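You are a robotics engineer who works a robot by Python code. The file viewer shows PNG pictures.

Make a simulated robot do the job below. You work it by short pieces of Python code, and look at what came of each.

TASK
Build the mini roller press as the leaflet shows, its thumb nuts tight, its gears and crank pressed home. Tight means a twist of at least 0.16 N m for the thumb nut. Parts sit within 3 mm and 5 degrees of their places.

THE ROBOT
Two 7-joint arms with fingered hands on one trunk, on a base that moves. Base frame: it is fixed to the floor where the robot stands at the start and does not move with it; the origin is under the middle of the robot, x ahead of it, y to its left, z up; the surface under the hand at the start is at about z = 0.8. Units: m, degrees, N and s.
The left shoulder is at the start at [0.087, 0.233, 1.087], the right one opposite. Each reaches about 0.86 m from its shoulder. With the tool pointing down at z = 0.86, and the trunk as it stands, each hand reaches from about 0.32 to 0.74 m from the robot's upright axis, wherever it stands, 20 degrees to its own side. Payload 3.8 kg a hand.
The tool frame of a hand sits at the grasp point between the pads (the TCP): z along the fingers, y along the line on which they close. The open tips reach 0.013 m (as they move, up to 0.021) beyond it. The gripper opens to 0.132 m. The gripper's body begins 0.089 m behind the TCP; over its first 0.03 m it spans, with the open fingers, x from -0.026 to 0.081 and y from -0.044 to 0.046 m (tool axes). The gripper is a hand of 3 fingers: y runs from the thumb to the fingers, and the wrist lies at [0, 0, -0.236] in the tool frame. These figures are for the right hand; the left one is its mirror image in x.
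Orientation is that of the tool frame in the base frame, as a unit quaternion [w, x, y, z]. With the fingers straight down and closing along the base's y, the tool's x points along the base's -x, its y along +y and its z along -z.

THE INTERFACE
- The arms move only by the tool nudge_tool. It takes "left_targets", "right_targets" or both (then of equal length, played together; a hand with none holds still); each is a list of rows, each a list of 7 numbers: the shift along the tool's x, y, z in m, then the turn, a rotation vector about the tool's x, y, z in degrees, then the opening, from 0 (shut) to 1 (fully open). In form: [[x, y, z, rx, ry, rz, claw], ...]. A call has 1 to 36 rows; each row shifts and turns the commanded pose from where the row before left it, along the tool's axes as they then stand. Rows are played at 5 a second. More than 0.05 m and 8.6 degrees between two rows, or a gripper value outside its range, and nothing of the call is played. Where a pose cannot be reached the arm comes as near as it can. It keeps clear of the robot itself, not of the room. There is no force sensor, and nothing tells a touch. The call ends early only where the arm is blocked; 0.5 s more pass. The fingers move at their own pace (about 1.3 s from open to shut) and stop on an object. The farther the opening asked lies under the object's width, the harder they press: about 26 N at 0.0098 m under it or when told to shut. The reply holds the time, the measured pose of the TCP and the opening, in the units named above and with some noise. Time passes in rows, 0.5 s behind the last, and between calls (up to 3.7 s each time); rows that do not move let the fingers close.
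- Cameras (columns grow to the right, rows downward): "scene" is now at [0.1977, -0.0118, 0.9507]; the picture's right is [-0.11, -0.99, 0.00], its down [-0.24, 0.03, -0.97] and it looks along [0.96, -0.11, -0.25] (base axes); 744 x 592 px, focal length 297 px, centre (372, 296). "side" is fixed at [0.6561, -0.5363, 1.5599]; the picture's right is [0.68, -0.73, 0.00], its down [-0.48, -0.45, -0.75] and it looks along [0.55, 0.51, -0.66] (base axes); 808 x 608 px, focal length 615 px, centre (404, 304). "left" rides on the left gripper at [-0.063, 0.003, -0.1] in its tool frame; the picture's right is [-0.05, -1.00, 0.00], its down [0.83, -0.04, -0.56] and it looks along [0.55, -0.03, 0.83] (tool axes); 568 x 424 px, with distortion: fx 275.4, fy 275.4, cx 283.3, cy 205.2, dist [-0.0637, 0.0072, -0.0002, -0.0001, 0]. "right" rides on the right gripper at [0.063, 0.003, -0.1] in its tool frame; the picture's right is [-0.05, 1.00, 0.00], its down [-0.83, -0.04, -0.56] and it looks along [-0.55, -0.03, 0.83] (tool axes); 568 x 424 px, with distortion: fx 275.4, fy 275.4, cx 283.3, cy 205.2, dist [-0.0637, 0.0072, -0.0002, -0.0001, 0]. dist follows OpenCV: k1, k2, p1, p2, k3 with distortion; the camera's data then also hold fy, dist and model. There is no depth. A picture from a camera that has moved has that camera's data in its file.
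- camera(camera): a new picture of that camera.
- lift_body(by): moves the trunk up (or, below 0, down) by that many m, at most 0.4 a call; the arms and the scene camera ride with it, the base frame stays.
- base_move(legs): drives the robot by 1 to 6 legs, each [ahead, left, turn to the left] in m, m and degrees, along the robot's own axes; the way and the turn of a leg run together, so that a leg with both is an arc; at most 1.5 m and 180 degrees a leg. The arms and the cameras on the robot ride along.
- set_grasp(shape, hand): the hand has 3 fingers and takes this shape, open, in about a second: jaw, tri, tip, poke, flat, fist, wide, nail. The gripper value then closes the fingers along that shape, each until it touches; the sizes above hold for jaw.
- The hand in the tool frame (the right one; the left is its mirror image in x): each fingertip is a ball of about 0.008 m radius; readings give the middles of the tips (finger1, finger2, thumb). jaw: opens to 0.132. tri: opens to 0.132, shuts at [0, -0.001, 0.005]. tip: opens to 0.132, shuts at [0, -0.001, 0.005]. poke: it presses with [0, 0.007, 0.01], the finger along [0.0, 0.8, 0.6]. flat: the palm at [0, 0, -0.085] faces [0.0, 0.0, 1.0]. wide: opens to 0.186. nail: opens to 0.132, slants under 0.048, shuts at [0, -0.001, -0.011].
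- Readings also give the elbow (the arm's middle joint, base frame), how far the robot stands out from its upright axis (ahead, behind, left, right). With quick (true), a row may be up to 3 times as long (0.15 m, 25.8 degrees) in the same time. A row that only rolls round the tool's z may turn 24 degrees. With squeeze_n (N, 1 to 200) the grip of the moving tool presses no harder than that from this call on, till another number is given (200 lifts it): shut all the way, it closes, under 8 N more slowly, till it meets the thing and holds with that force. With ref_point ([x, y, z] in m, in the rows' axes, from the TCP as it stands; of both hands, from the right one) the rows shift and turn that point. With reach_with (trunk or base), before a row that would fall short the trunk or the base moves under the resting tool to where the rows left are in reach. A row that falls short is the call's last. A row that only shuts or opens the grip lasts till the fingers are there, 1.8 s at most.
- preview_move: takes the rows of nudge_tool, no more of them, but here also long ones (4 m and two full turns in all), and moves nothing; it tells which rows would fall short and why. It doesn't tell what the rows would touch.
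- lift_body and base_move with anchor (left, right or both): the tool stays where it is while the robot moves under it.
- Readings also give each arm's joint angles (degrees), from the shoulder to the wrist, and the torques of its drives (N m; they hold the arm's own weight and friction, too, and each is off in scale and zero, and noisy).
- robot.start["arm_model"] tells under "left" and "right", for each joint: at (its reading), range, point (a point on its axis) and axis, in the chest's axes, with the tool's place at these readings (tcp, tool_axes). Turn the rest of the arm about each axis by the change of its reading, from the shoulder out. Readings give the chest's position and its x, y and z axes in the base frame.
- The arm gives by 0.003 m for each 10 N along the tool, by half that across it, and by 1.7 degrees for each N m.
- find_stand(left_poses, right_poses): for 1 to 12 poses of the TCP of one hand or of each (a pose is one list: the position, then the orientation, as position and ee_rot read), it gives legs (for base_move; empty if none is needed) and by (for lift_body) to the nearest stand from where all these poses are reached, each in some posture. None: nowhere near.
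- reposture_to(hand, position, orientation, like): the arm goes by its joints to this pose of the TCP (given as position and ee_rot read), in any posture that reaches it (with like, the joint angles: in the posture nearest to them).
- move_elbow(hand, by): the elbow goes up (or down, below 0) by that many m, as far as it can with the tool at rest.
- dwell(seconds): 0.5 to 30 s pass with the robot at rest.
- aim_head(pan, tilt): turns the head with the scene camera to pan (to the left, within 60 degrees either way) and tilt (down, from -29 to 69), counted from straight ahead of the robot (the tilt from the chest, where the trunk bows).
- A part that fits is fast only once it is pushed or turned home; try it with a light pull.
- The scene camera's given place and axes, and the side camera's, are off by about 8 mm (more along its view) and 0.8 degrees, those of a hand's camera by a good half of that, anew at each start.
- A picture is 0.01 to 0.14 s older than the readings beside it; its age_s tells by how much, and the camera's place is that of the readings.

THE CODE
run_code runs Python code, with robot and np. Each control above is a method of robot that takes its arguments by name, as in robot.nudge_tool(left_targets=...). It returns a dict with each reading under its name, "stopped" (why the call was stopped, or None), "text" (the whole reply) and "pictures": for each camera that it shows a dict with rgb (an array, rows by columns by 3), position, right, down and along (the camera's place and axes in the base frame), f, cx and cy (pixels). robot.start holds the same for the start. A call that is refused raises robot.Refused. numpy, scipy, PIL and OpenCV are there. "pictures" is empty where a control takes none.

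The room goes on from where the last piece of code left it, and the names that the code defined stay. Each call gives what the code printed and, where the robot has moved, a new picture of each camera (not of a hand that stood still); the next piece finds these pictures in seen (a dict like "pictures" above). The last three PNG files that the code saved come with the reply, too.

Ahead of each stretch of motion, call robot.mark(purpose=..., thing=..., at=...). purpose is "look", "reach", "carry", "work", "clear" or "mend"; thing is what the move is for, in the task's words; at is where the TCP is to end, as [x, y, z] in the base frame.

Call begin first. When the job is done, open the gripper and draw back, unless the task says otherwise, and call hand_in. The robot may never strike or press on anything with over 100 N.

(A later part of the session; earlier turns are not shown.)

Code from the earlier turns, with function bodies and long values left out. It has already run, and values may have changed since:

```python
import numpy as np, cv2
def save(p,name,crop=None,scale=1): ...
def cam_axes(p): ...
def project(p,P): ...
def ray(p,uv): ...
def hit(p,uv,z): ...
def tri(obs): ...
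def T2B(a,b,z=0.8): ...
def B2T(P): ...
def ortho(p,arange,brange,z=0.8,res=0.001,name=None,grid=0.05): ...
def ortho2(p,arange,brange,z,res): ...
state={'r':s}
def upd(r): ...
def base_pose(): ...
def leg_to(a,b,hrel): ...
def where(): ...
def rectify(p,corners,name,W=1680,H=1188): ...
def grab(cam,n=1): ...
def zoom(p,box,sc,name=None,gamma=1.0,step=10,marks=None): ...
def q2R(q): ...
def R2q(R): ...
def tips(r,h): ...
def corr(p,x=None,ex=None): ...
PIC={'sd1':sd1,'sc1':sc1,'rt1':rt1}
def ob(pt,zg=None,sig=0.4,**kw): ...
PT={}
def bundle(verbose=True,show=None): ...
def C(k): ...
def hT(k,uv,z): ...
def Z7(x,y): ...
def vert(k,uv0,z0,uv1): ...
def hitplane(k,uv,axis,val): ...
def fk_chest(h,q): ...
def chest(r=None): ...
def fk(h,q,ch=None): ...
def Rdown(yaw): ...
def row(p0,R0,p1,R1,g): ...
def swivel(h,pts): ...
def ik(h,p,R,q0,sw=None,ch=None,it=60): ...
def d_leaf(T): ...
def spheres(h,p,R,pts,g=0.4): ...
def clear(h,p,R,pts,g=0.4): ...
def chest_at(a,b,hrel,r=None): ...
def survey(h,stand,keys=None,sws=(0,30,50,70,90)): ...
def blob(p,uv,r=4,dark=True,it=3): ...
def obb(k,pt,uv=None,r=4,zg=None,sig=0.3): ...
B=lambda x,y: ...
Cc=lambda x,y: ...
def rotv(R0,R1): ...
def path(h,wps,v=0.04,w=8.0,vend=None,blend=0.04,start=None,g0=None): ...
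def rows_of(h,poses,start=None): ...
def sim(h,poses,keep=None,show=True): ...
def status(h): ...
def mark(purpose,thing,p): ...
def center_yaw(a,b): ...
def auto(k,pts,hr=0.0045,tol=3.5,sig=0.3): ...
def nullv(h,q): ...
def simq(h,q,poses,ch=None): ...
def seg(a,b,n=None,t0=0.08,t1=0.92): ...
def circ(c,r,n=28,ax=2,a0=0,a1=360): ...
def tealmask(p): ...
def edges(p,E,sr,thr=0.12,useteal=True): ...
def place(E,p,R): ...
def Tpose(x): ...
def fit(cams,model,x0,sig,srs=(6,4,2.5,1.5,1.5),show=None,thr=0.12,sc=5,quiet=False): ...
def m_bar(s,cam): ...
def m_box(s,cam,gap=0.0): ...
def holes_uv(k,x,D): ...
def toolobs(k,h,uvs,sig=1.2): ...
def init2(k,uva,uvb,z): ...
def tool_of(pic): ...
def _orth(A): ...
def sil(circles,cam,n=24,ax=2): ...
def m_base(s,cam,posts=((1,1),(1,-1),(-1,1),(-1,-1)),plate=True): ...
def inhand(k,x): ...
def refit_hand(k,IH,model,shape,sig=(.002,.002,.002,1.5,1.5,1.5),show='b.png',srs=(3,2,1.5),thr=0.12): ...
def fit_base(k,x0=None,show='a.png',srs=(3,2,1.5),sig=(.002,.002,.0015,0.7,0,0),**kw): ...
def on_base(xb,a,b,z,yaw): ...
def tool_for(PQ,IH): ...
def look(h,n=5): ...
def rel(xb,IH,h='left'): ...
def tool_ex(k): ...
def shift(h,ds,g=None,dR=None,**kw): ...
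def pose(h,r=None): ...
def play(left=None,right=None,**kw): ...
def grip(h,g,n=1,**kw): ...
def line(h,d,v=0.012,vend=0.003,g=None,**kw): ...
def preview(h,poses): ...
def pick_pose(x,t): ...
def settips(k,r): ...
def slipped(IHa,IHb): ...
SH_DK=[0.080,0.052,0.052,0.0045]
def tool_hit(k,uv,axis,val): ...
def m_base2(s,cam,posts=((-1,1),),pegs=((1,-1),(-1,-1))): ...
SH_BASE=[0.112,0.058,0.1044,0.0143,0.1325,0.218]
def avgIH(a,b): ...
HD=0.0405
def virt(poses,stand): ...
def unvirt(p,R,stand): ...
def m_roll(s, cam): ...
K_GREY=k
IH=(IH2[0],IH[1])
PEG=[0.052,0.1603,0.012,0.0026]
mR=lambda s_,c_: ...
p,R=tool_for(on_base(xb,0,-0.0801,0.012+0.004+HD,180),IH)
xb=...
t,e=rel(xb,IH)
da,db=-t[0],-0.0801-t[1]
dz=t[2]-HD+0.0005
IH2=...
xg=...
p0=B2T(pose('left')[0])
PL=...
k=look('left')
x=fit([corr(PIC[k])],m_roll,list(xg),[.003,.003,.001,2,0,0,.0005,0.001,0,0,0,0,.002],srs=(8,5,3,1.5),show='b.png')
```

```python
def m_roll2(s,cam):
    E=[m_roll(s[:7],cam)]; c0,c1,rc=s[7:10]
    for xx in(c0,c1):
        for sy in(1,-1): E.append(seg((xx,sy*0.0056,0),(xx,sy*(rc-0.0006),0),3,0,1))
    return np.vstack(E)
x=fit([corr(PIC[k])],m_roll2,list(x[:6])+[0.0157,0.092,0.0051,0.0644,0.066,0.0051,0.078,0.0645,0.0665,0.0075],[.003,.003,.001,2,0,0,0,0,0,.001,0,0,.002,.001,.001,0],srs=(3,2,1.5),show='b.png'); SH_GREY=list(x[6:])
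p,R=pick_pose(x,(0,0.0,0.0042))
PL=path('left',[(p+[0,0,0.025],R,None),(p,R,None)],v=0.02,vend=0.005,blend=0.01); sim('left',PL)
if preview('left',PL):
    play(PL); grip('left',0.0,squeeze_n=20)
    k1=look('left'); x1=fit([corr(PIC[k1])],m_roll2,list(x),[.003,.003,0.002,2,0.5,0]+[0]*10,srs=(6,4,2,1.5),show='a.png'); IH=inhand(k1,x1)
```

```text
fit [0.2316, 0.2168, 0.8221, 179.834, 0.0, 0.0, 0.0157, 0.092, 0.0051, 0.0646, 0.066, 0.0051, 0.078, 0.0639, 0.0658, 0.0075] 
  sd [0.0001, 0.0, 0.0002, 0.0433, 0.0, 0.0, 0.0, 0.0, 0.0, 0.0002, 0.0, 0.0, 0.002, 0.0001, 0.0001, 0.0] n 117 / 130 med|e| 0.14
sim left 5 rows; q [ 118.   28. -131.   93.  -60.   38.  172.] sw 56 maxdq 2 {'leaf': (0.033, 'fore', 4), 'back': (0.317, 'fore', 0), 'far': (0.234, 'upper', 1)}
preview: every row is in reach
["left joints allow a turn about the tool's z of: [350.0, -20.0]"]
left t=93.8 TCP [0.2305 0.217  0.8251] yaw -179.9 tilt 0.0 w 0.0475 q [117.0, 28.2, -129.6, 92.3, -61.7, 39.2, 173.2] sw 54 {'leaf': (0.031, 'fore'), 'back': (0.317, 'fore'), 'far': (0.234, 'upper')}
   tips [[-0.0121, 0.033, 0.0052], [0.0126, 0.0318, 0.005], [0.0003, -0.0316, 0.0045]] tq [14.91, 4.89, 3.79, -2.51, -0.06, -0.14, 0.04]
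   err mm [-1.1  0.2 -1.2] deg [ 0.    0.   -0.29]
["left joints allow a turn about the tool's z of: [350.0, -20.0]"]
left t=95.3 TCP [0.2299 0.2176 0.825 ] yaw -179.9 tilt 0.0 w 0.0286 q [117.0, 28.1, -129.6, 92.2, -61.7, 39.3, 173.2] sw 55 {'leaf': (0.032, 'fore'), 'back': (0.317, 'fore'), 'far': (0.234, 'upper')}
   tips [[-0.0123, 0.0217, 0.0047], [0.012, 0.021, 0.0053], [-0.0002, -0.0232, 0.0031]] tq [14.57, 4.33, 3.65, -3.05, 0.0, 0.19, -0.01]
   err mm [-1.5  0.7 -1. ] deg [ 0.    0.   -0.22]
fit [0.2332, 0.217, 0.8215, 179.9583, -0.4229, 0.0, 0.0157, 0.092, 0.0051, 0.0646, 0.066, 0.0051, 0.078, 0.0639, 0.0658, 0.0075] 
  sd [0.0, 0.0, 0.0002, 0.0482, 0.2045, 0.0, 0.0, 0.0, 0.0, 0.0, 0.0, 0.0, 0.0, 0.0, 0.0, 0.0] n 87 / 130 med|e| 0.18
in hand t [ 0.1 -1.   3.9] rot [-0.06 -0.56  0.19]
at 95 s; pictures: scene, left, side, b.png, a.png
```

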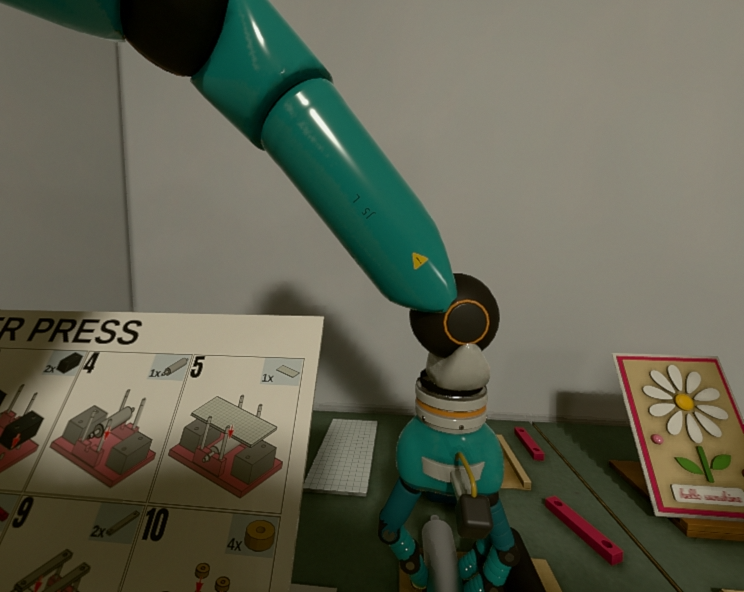

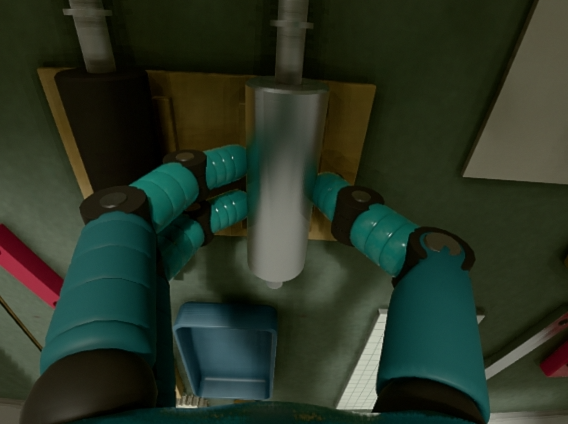

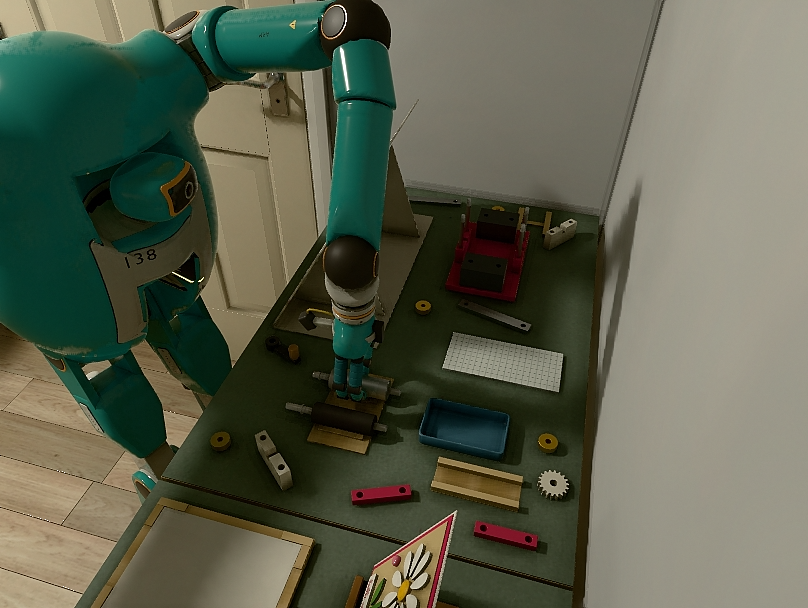

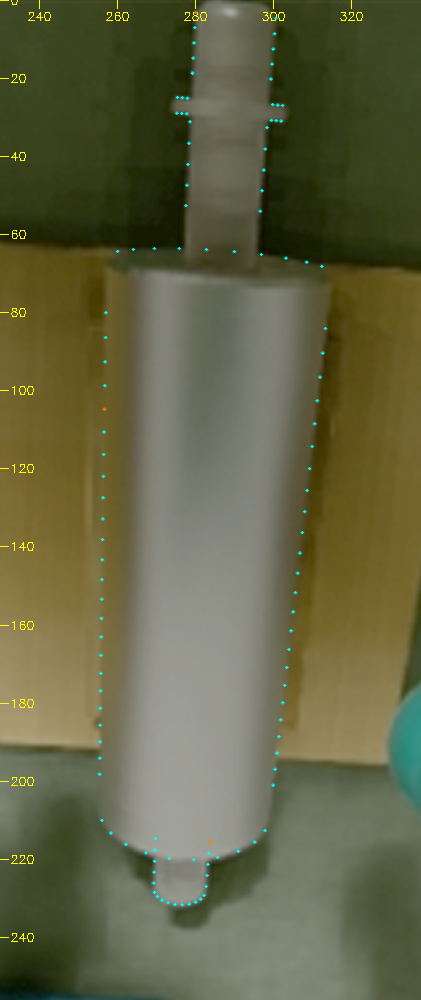

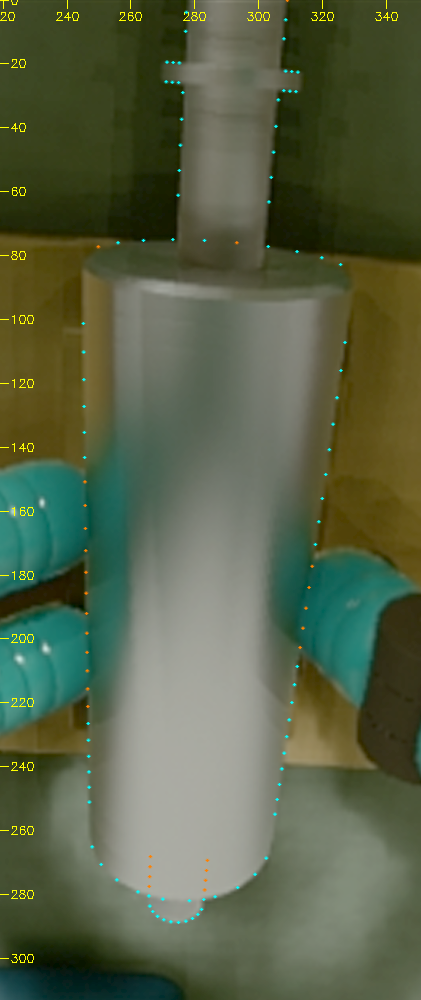

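```python
p0=B2T(pose('left')[0]); mark('carry','grey roller',T2B(0.3745,0.6097,0.846))
PL=path('left',[(T2B(p0[0],p0[1],0.89),None,None),(T2B(0.35,0.30,0.95),Rdown(178),None),(T2B(0.375,0.48,0.965),Rdown(180),None),(T2B(0.3745,0.6097,0.965),None,None),(T2B(0.3745,0.6097,0.94),None,None)],blend=0.03); sim('left',PL)
play(PL)
k=look('left',6)
IH2,_=refit_hand(k,IH,m_roll2,SH_GREY,sig=(.002,.002,.002,1.5,1,0),show='b.png'); slipped(IH,IH2)
xb=fit_base(k,[0.3755,0.6097,0.8167,-0.15,0,0],posts=((-1,1),(-1,-1)),plate=True,srs=(8,5,3,1.5),sig=(.003,.003,.0015,0.3,0,0)); rel(xb,IH2);
```

```text
sim left 16 rows; q [ 118.   82. -134.   84.  -59.   61.  114.] sw 41 maxdq 7 {'leaf': (0.045, 'fore', 0), 'back': (0.174, 'hand', 11), 'far': (0.088, 'elbow', 14)}
["left joints allow a turn about the tool's z of: [290.0, -60.0]"]
left t=99.0 TCP [0.3747 0.6113 0.9361] yaw 179.9 tilt 0.3 w 0.0284 q [110.9, 84.4, -123.7, 83.4, -64.0, 64.3, 115.9] sw 36 {'leaf': (0.104, 'cam'), 'back': (0.172, 'fore'), 'far': (0.077, 'elbow')}
   tips [[-0.0123, 0.0217, 0.0047], [0.012, 0.021, 0.0053], [-0.0006, -0.0226, 0.0033]] tq [13.73, 0.95, 7.35, -3.88, -0.01, -0.01, 0.02]
   err mm [ 0.2  1.6 -3.9] deg [-0.22 -0.14  0.13]
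fit [0.3753, 0.613, 0.9331, 179.7692, -1.1259, 0.3277, 0.0157, 0.092, 0.0051, 0.0646, 0.066, 0.0051, 0.078, 0.0639, 0.0658, 0.0075] 
  sd [0.0, 0.0, 0.0002, 0.0552, 0.2034, 0.0, 0.0, 0.0, 0.0, 0.0, 0.0, 0.0, 0.0, 0.0, 0.0, 0.0] n 85 / 130 med|e| 0.24
in hand t [ 0.3 -1.1  4.7] rot [-0.06 -1.08  0.09]
slip mm 0.8 deg 0.5
fit [0.3745, 0.6102, 0.8163, -0.185, 0.0, 0.0, 0.112, 0.058, 0.1044, 0.0143, 0.1325, 0.218] 
  sd [0.0, 0.0001, 0.0002, 0.0399, 0.0, 0.0, 0.0, 0.0, 0.0, 0.0, 0.0, 0.0] n 86 / 128 med|e| 0.16
part on base mm [  0.8    2.81 116.79] yaw,pitch,roll [179.95  -1.13   0.33]
at 99 s; pictures: scene, left, side, b.png, a.png
```

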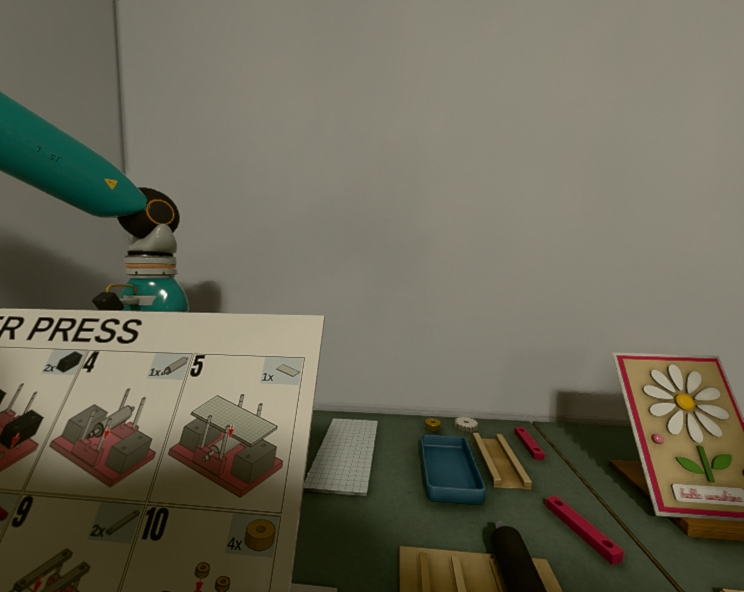

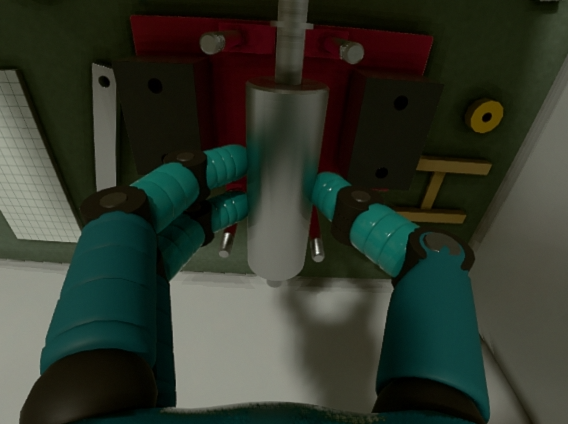

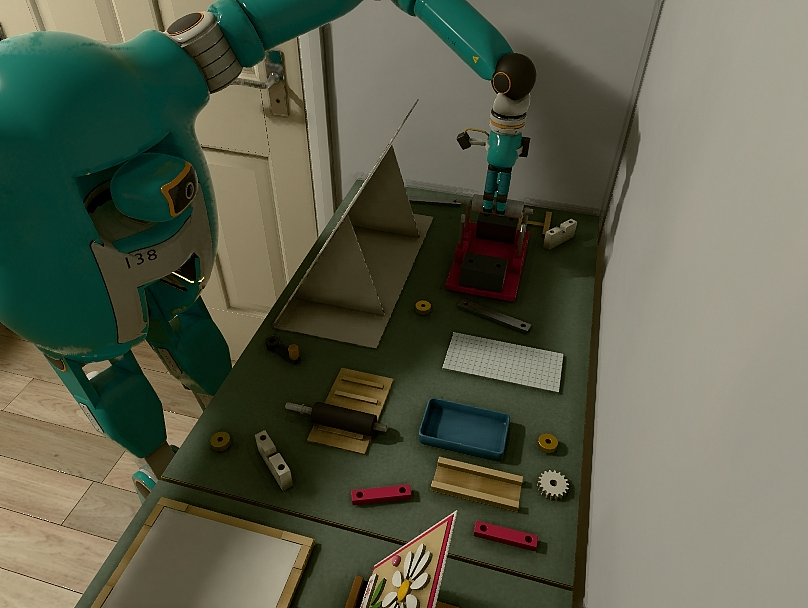

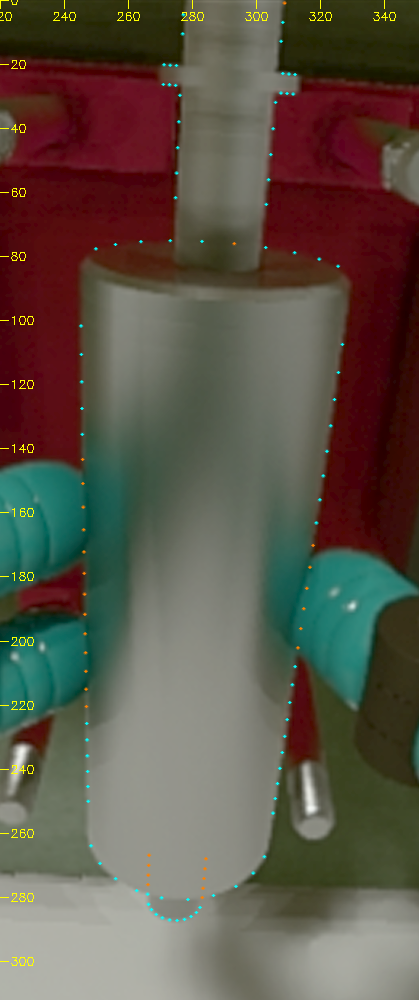

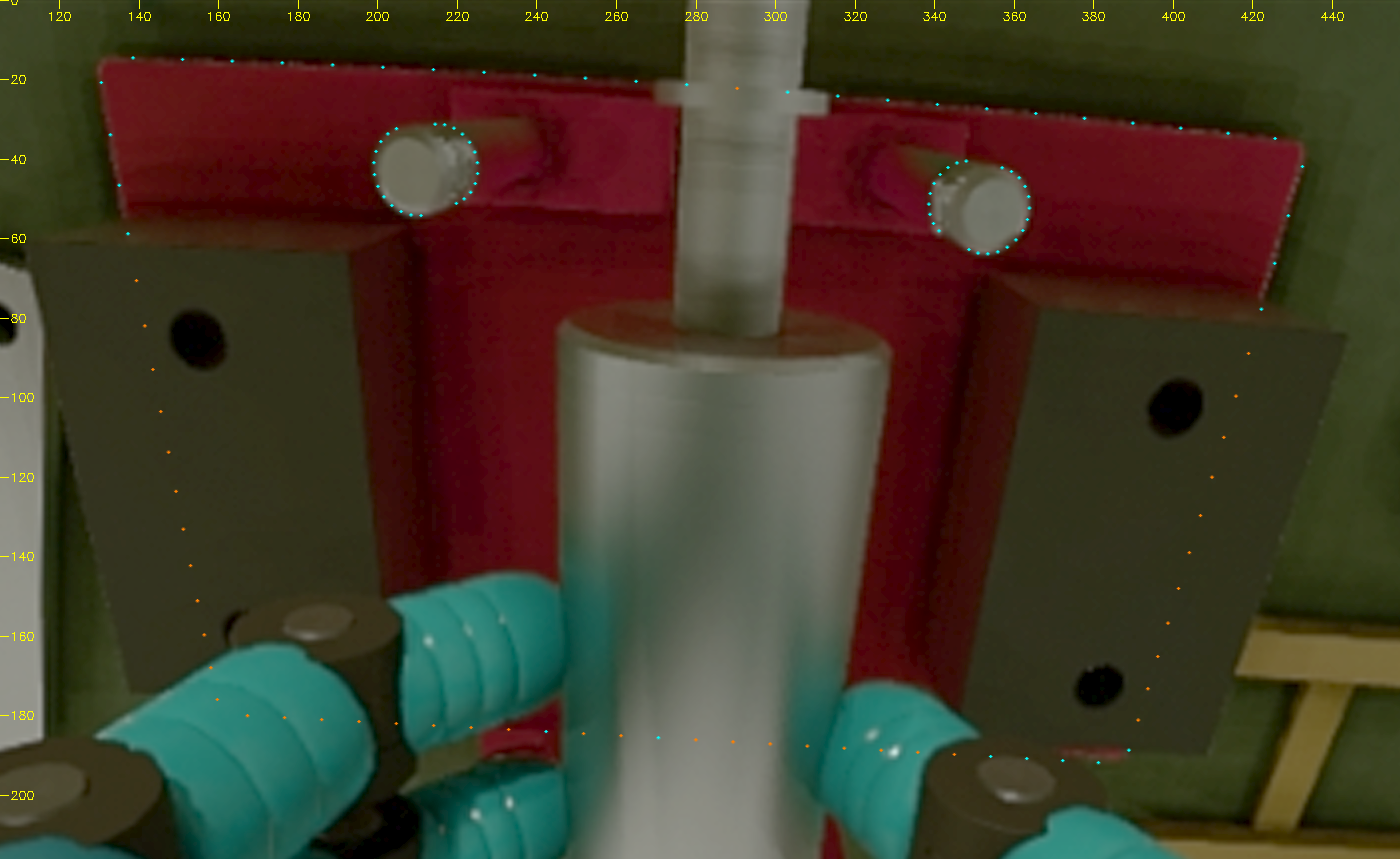

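```python
def bhit(k,uv,xb,z):
    P,Q=Tpose(xb); return (Q.T@(hit(corr(PIC[k]),uv,P[2]+z)-P)*1000).round(1)
print([bhit(k,uv,xb,0.0312) for uv in[(245,24),(245,52.3),(335,30),(335,58.5),(274,40)]])
IH=avgIH(IH,IH2); IH=(IH2[0],IH[1])
p,R=tool_for(on_base(xb,-0.0009,0,0.051,180),IH)
play(path('left',[(p+[0,0,0.04],R,None),(p,R,None)],v=0.018,vend=0.003,blend=0.015))
k=look('left',6); IH2,_=refit_hand(k,IH,m_roll2,SH_GREY,sig=(.002,.002,.002,1.5,1,0),show=None); slipped(IH,IH2)
xb=fit_base(k,xb,posts=((-1,1),(-1,-1)),plate=True,srs=(10,6,3,1.5),sig=(.003,.003,.0015,0.3,0,0)); rel(xb,IH2);
```

```text
[array([-63.3, -23.4,  31.2]), array([-47.6, -23.5,  31.2]), array([-63.5,  31.6,  31.2]), array([-47.6,  34. ,  31.2]), array([-55.6,  -5.4,  31.2])]
["left joints allow a turn about the tool's z of: [290.0, -60.0]"]
left t=100.6 TCP [0.3719 0.6073 0.8712] yaw 179.9 tilt 0.7 w 0.0284 q [102.9, 80.6, -123.9, 83.5, -65.6, 54.9, 118.0] sw 41 {'leaf': (0.088, 'fore'), 'back': (0.178, 'fore'), 'far': (0.087, 'elbow')}
   tips [[-0.0123, 0.0217, 0.0047], [0.012, 0.021, 0.0053], [-0.0006, -0.0226, 0.0033]] tq [13.64, 2.94, 6.54, -3.46, -0.09, -0.14, 0.04]
   err mm [-1.4 -1.8 -0.7] deg [ 0.3  -0.24  0.09]
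fit [0.3754, 0.6079, 0.8667, 179.5822, 0.24, -0.211, 0.0157, 0.092, 0.0051, 0.0646, 0.066, 0.0051, 0.078, 0.0639, 0.0658, 0.0075] 
  sd [0.0, 0.0, 0.0002, 0.0414, 0.1962, 0.0, 0.0, 0.0, 0.0, 0.0, 0.0, 0.0, 0.0, 0.0, 0.0, 0.0] n 91 / 130 med|e| 0.20
in hand t [ 0.2 -1.1  5. ] rot [-0.06 -0.47  0.16]
slip mm 0.4 deg 0.4
fit [0.3767, 0.6098, 0.8162, -0.1767, 0.0, 0.0, 0.112, 0.058, 0.1044, 0.0143, 0.1325, 0.218] 
  sd [0.0, 0.0, 0.0001, 0.0313, 0.0, 0.0, 0.0, 0.0, 0.0, 0.0, 0.0, 0.0] n 83 / 128 med|e| 0.29
part on base mm [-1.31 -1.83 50.49] yaw,pitch,roll [179.76   0.24  -0.21]
at 101 s; pictures: scene, left, side, a.png
```

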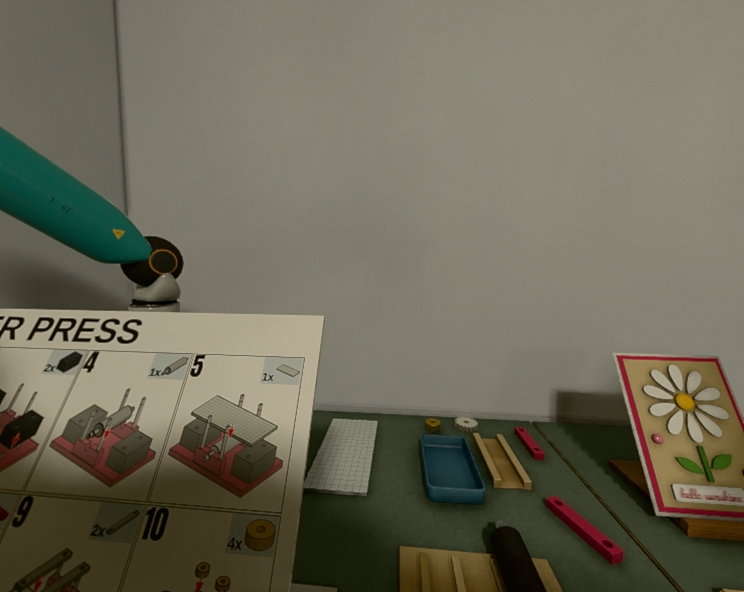

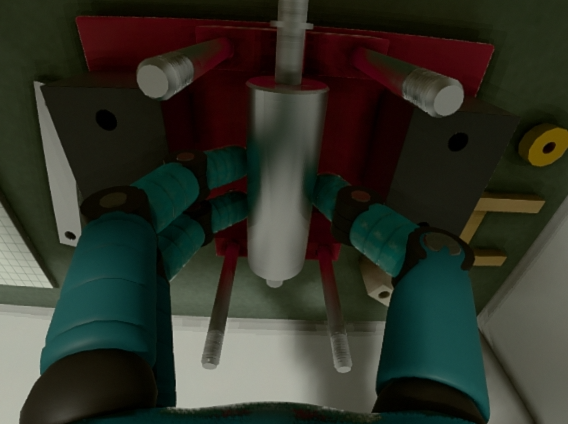

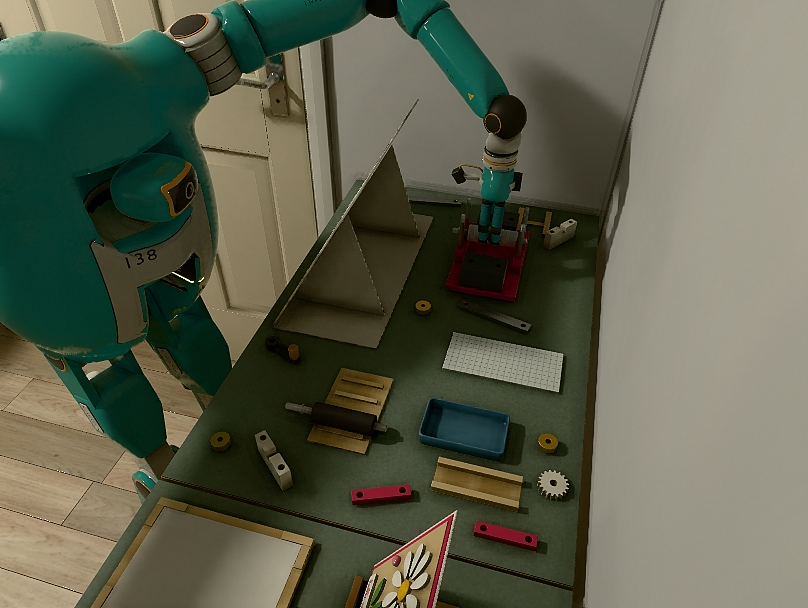

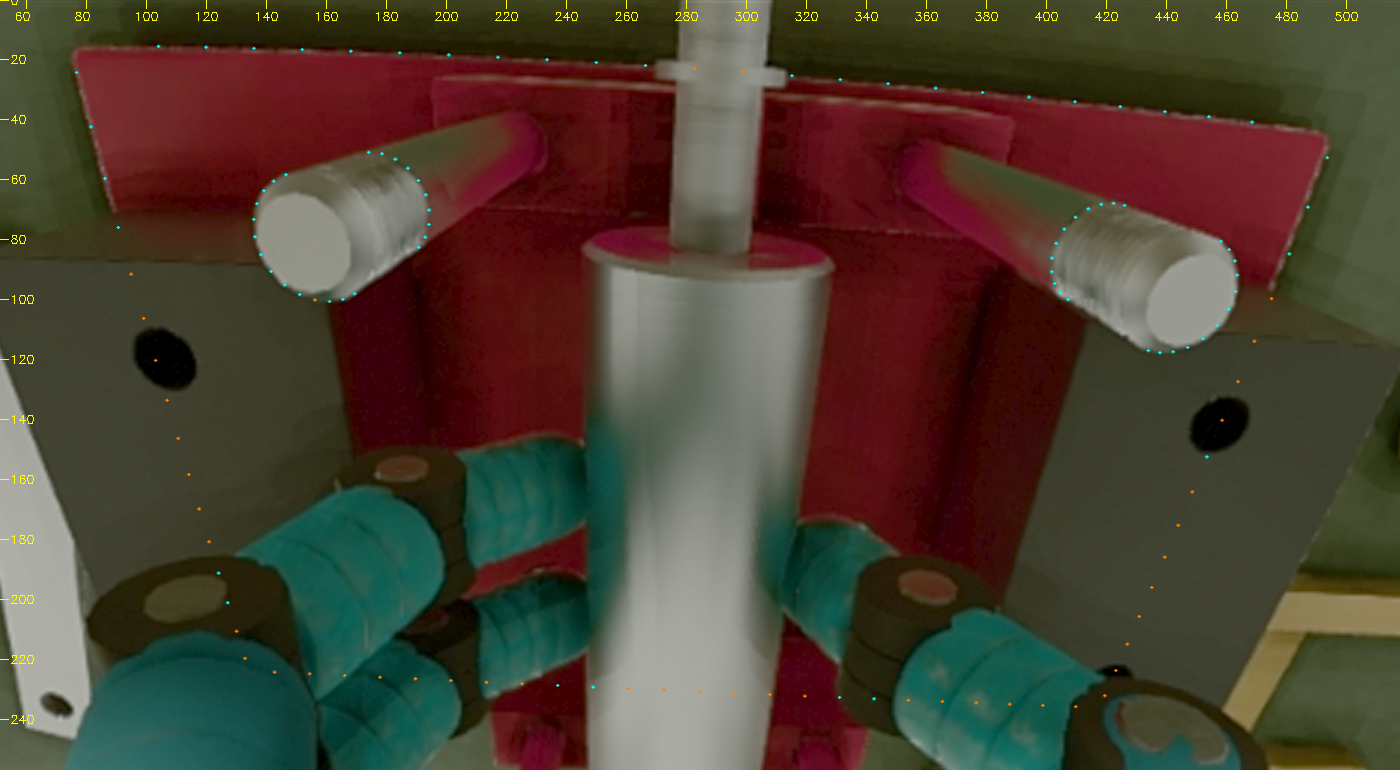

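```python
shift('left',[(0.0005,0.0014,-0.001),(0,0,-0.003),(0,0,-0.004),(0,0,-0.004),(0,0,-0.004),(0,0,-0.004),(0,0,-0.003),(0,0,-0.002)])
k=look('left',6); IH3,_=refit_hand(k,IH2,m_roll2,SH_GREY,sig=(.002,.002,.002,1.5,1,0),show=None); slipped(IH2,IH3)
xb=fit_base(k,xb,posts=((-1,1),(-1,-1),(1,1),(1,-1)),plate=True,srs=(10,6,3,1.5),sig=(.003,.003,.0015,0.3,0,0)); rel(xb,IH3);
```

```text
["left joints allow a turn about the tool's z of: [290.0, -60.0]"]
left t=102.5 TCP [0.3728 0.609  0.848 ] yaw 179.9 tilt 0.8 w 0.0284 q [99.5, 78.8, -123.6, 81.7, -65.1, 52.2, 117.2] sw 43 {'leaf': (0.075, 'fore'), 'back': (0.177, 'fore'), 'far': (0.092, 'elbow')}
   tips [[-0.0123, 0.0217, 0.0047], [0.012, 0.021, 0.0053], [-0.0006, -0.0226, 0.0033]] tq [13.29, 3.9, 6.07, -2.91, 0.02, -0.09, 0.05]
   err mm [-2.8  0.8  1.3] deg [ 0.06  0.03 -0.13]
fit [0.3756, 0.6099, 0.8425, 179.6817, -0.7108, -0.2906, 0.0157, 0.092, 0.0051, 0.0646, 0.066, 0.0051, 0.078, 0.0639, 0.0658, 0.0075] 
  sd [0.0001, 0.0, 0.0002, 0.0513, 0.1897, 0.0, 0.0, 0.0, 0.0, 0.0, 0.0, 0.0, 0.0, 0.0, 0.0, 0.0] n 92 / 130 med|e| 0.32
in hand t [ 0.5 -1.   4.9] rot [-0.06 -1.44  0.11]
slip mm 0.3 deg 1.0
fit [0.3754, 0.6096, 0.8159, -0.1729, 0.0, 0.0, 0.112, 0.058, 0.1044, 0.0143, 0.1325, 0.218] 
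  sd [0.0, 0.0, 0.0, 0.0212, 0.0, 0.0, 0.0, 0.0, 0.0, 0.0, 0.0, 0.0] n 96 / 176 med|e| 0.38
part on base mm [ 0.25  0.33 26.59] yaw,pitch,roll [179.85  -0.71  -0.29]
at 103 s; pictures: scene, left, side, a.png
```

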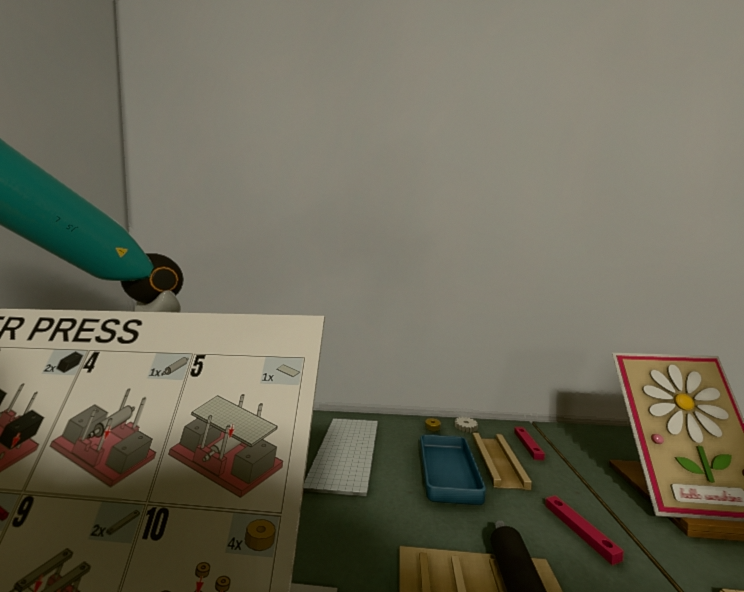

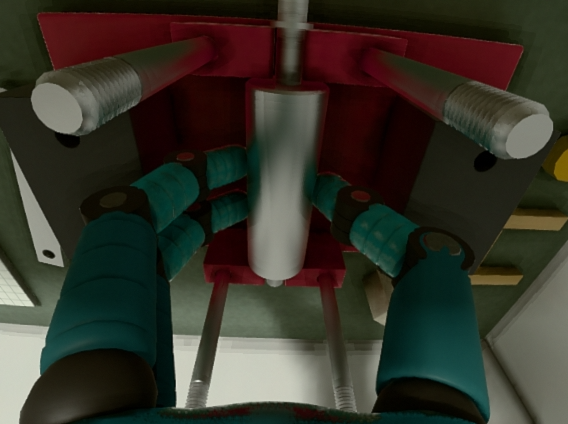

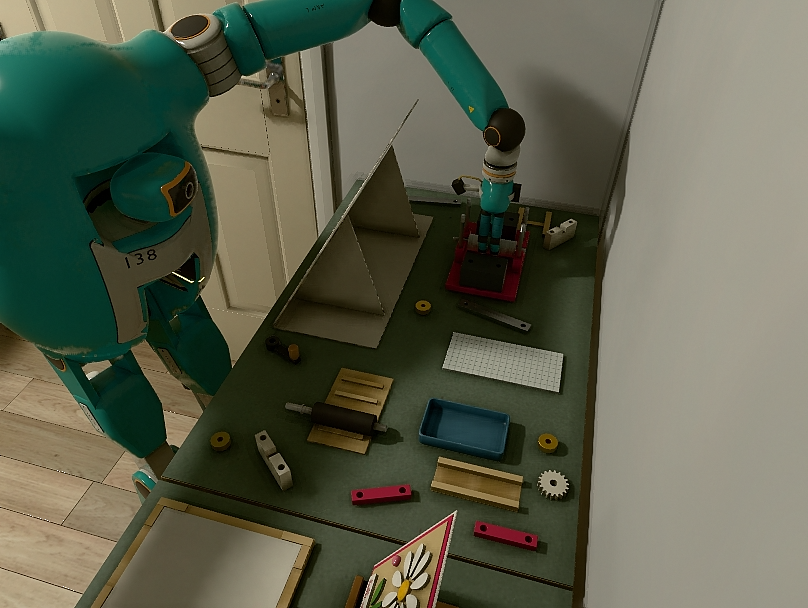

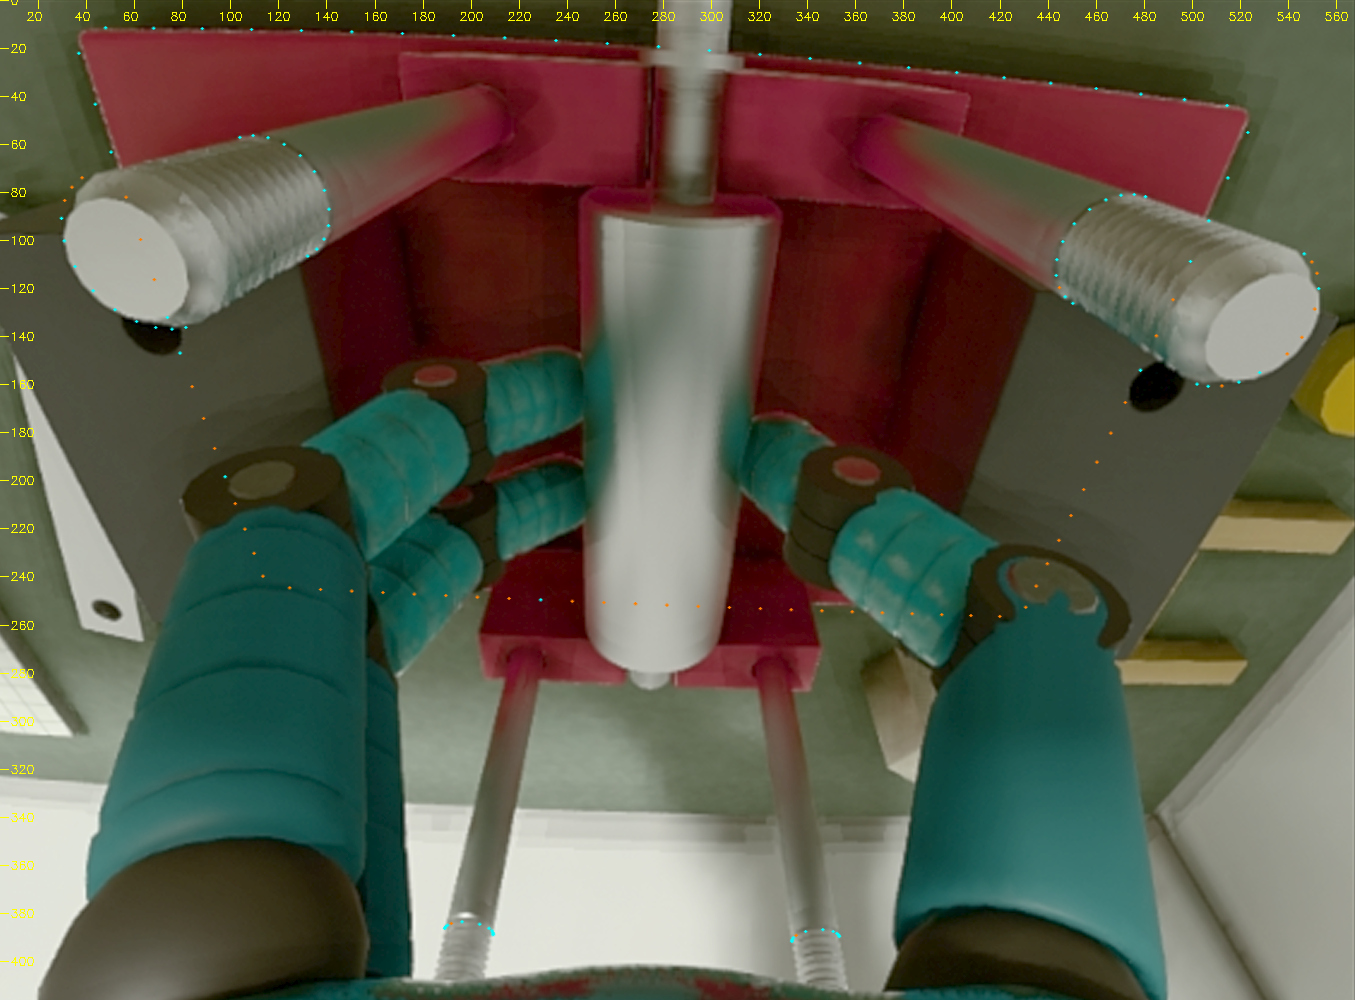

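```python
p0=B2T(pose('left')[0]); mark('clear','grey roller',T2B(p0[0],p0[1],0.96))
grip('left',0.31)
k=look('left',6); IH3,_=refit_hand(k,IH3,m_roll2,SH_GREY,sig=(.002,.002,.002,1.5,1,0),show=None)
xb=fit_base(k,xb,posts=((-1,1),(-1,-1),(1,1),(1,-1)),plate=True,srs=(4,3,1.5),sig=(.003,.003,.0015,0.3,0,0),show=None); rel(xb,IH3)
bundle(verbose=False)
c,y=center_yaw('wh2a','wh2b'); print('wh2',c,y)
cb=np.mean([B2T(PT['bed_'+n]) for n in('fl','fr','bl','br')],0); print('bed',cb,[B2T(PT['bed_'+n]).round(4) for n in('fl','fr','bl','br')])
st=(-0.153,0.273,-17.3); q0=state['r']['left_joint angles']
for tg,yy in[((c[0],c[1],0.8285),y),((cb[0],cb[1],0.8132),180),((cb[0],cb[1],0.8132),0)]:
    P_=path('left',[(T2B(p0[0]+0.066,p0[1]-0.02,0.97),None,None),(T2B(tg[0],tg[1],0.96),Rdown(yy),None),(T2B(*tg),None,None)],start=unvirt(*pose('left'),st))
    simq('left',np.array(q0),P_,chest_at(*st)); preview('left',virt(P_,st))
```

```text
["left joints allow a turn about the tool's z of: [290.0, -60.0]"]
left t=103.7 TCP [0.3726 0.6089 0.8476] yaw 179.9 tilt 0.8 w 0.0408 q [99.4, 78.8, -123.5, 81.6, -65.1, 52.2, 117.2] sw 43 {'leaf': (0.075, 'fore'), 'back': (0.177, 'fore'), 'far': (0.092, 'elbow')}
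   tips [[-0.0123, 0.0282, 0.0049], [0.0116, 0.0283, 0.0052], [0.0, -0.029, 0.0036]] tq [11.79, 3.62, 4.95, -2.81, 0.01, -0.04, 0.0]
   err mm [-2.4  0.   0.2] deg [-0.02  0.02 -0.08]
fit [0.3752, 0.61, 0.8426, 179.687, -0.6236, -0.3056, 0.0157, 0.092, 0.0051, 0.0646, 0.066, 0.0051, 0.078, 0.0639, 0.0658, 0.0075] 
  sd [0.0001, 0.0, 0.0002, 0.0485, 0.1796, 0.0, 0.0, 0.0, 0.0, 0.0, 0.0, 0.0, 0.0, 0.0, 0.0, 0.0] n 106 / 130 med|e| 0.20
in hand t [ 0.4 -1.3  4.4] rot [-0.06 -1.32  0.12]
fit [0.3754, 0.6095, 0.8155, -0.1204, 0.0, 0.0, 0.112, 0.058, 0.1044, 0.0143, 0.1325, 0.218] 
  sd [0.0, 0.0, 0.0, 0.0216, 0.0, 0.0, 0.0, 0.0, 0.0, 0.0, 0.0, 0.0] n 100 / 176 med|e| 0.39
part on base mm [-0.17  0.43 27.04] yaw,pitch,roll [179.81  -0.62  -0.31]
wh2 [0.50406417 0.7209779  0.83793626] 53.96082392184266
bed [0.44368336 0.34361836 0.80538064] [array([0.3487, 0.3888, 0.8054]), array([0.348 , 0.2996, 0.8054]), array([0.5392, 0.3874, 0.8054]), array([0.5389, 0.2987, 0.8054])]
  q [  77.   68. -106.   33.  -52.   67.  -45.] sw 43 maxdq 10 {'leaf': (0.033, 'elbow', 23), 'back': (0.03, 'cam', 19), 'far': (0.066, 'cam', 19)}
preview: every row is in reach
  q [ 100.   48. -119.   74.  -65.   52.  142.] sw 42 maxdq 5 {'leaf': (0.089, 'upper', 14), 'back': (0.105, 'hand', 9), 'far': (0.096, 'elbow', 2)}
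preview: every row is in reach
  q [  93.   51. -105.   74.  -76.   60.  -35.] sw 30 maxdq 7 {'leaf': (0.069, 'upper', 30), 'back': (0.063, 'cam', 25), 'far': (0.094, 'elbow', 3)}
preview: every row is in reach
at 104 s; pictures: scene, left, side
```

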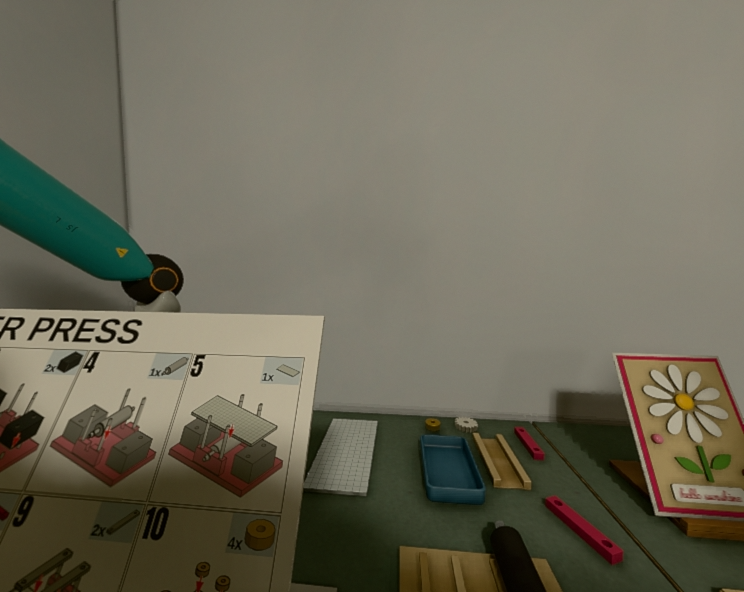

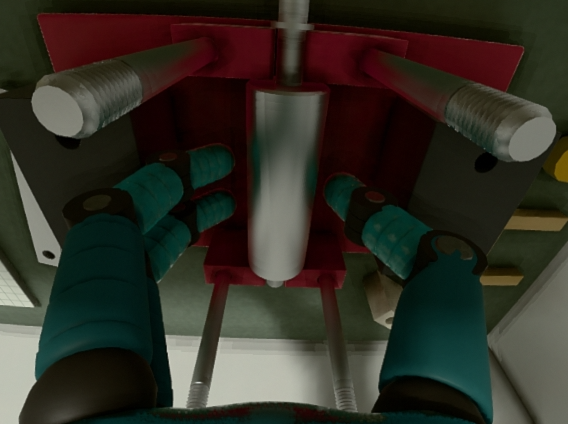

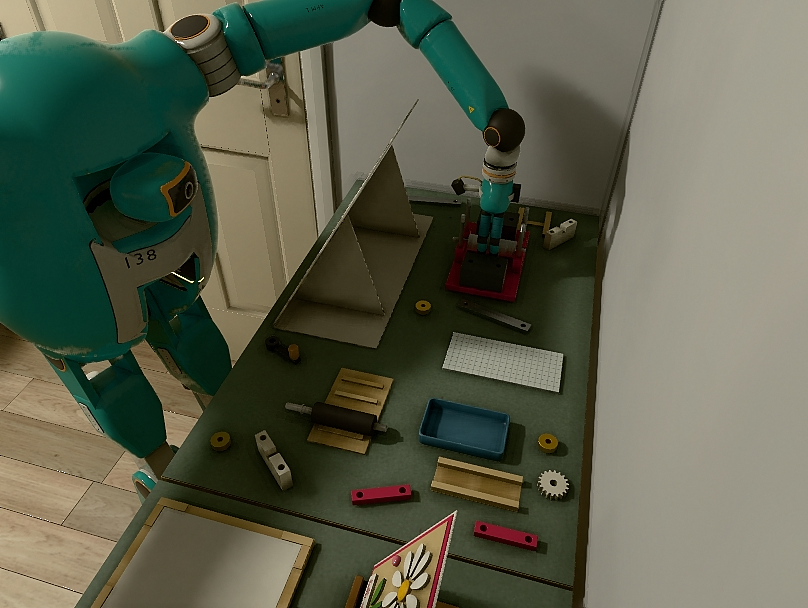

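```python
mark('reach','bed',T2B(cb[0],cb[1],0.8132))
fw=0.069; d=fw*np.array([np.cos(np.radians(-17.3)),np.sin(np.radians(-17.3))])
PL=path('left',[(T2B(p0[0],p0[1],0.965),None,None),(T2B(0.376,0.47,0.965),Rdown(180),0.45),(T2B(cb[0]-d[0],cb[1]-d[1],0.90),Rdown(179.7),0.79)],blend=0.025); sim('left',PL)
play(PL)
r=upd(robot.base_move(legs=[[fw,0,0]])); where(); status('left')
k=look('left',6)
def m_bed(s,cam):
    L,Wd,H=s[:3]; E=[]
    for sy in(1,-1):
        E+=[seg((-L/2,sy*Wd/2,0),(L/2,sy*Wd/2,0),40,0.02,0.98),seg((sy*L/2,-Wd/2,0),(sy*L/2,Wd/2,0),20,0.05,0.95)]
    return np.vstack(E)
x=fit([corr(PIC[k])],m_bed,[cb[0],cb[1],0.8052,179.7,0,0,0.19,0.088,0.005],[.003,.003,.0005,1,0,0,.002,.002,0],show='a.png'); inhand(k,x)
```

```text
sim left 12 rows; q [ 109.   54. -118.   79.  -63.   60.  142.] sw 39 maxdq 5 {'leaf': (0.086, 'fore', 0), 'back': (0.171, 'hand', 10), 'far': (0.076, 'elbow', 2)}
["left joints allow a turn about the tool's z of: [320.0, -40.0]"]
left t=106.6 TCP [0.3757 0.3645 0.9004] yaw 179.9 tilt 0.2 w 0.1017 q [108.0, 54.4, -116.4, 79.5, -64.0, 60.2, 142.7] sw 38 {'leaf': (0.116, 'cam'), 'back': (0.174, 'hand'), 'far': (0.224, 'upper')}
   tips [[-0.0114, 0.0599, 0.005], [0.0116, 0.0586, 0.0062], [0.0006, -0.0605, 0.0049]] tq [15.65, 3.4, 5.43, -2.86, -0.08, -0.16, 0.05]
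   err mm [-2.2  0.4  0.4] deg [-0.04  0.16 -0.17]
base a,b,hrel [-0.152  0.27 ] -17.5
left t=108.2 TCP [0.4412 0.3449 0.9019] yaw 179.7 tilt 0.2 w 0.1021 q [108.1, 54.5, -116.4, 79.6, -64.0, 60.2, 142.7] sw 38 {'leaf': (0.126, 'upper'), 'back': (0.108, 'hand'), 'far': (0.246, 'elbow')}
   tips [[-0.0116, 0.0596, 0.0051], [0.0116, 0.0586, 0.0062], [0.0006, -0.0605, 0.0049]] tq [14.43, 3.16, 5.32, -3.22, 0.02, -0.12, 0.0]
fit [0.4432, 0.3431, 0.8052, 179.5826, 0.0, 0.0, 0.1899, 0.0877, 0.005] 
  sd [0.001, 0.0, 0.0005, 0.0424, 0.0, 0.0, 0.0019, 0.0002, 0.0] n 93 / 120 med|e| 0.06
in hand t [-0.8  0.3 96.2] rot [ 0.29 -0.42  0.16]
at 108 s; pictures: scene, right, left, side, a.png
```

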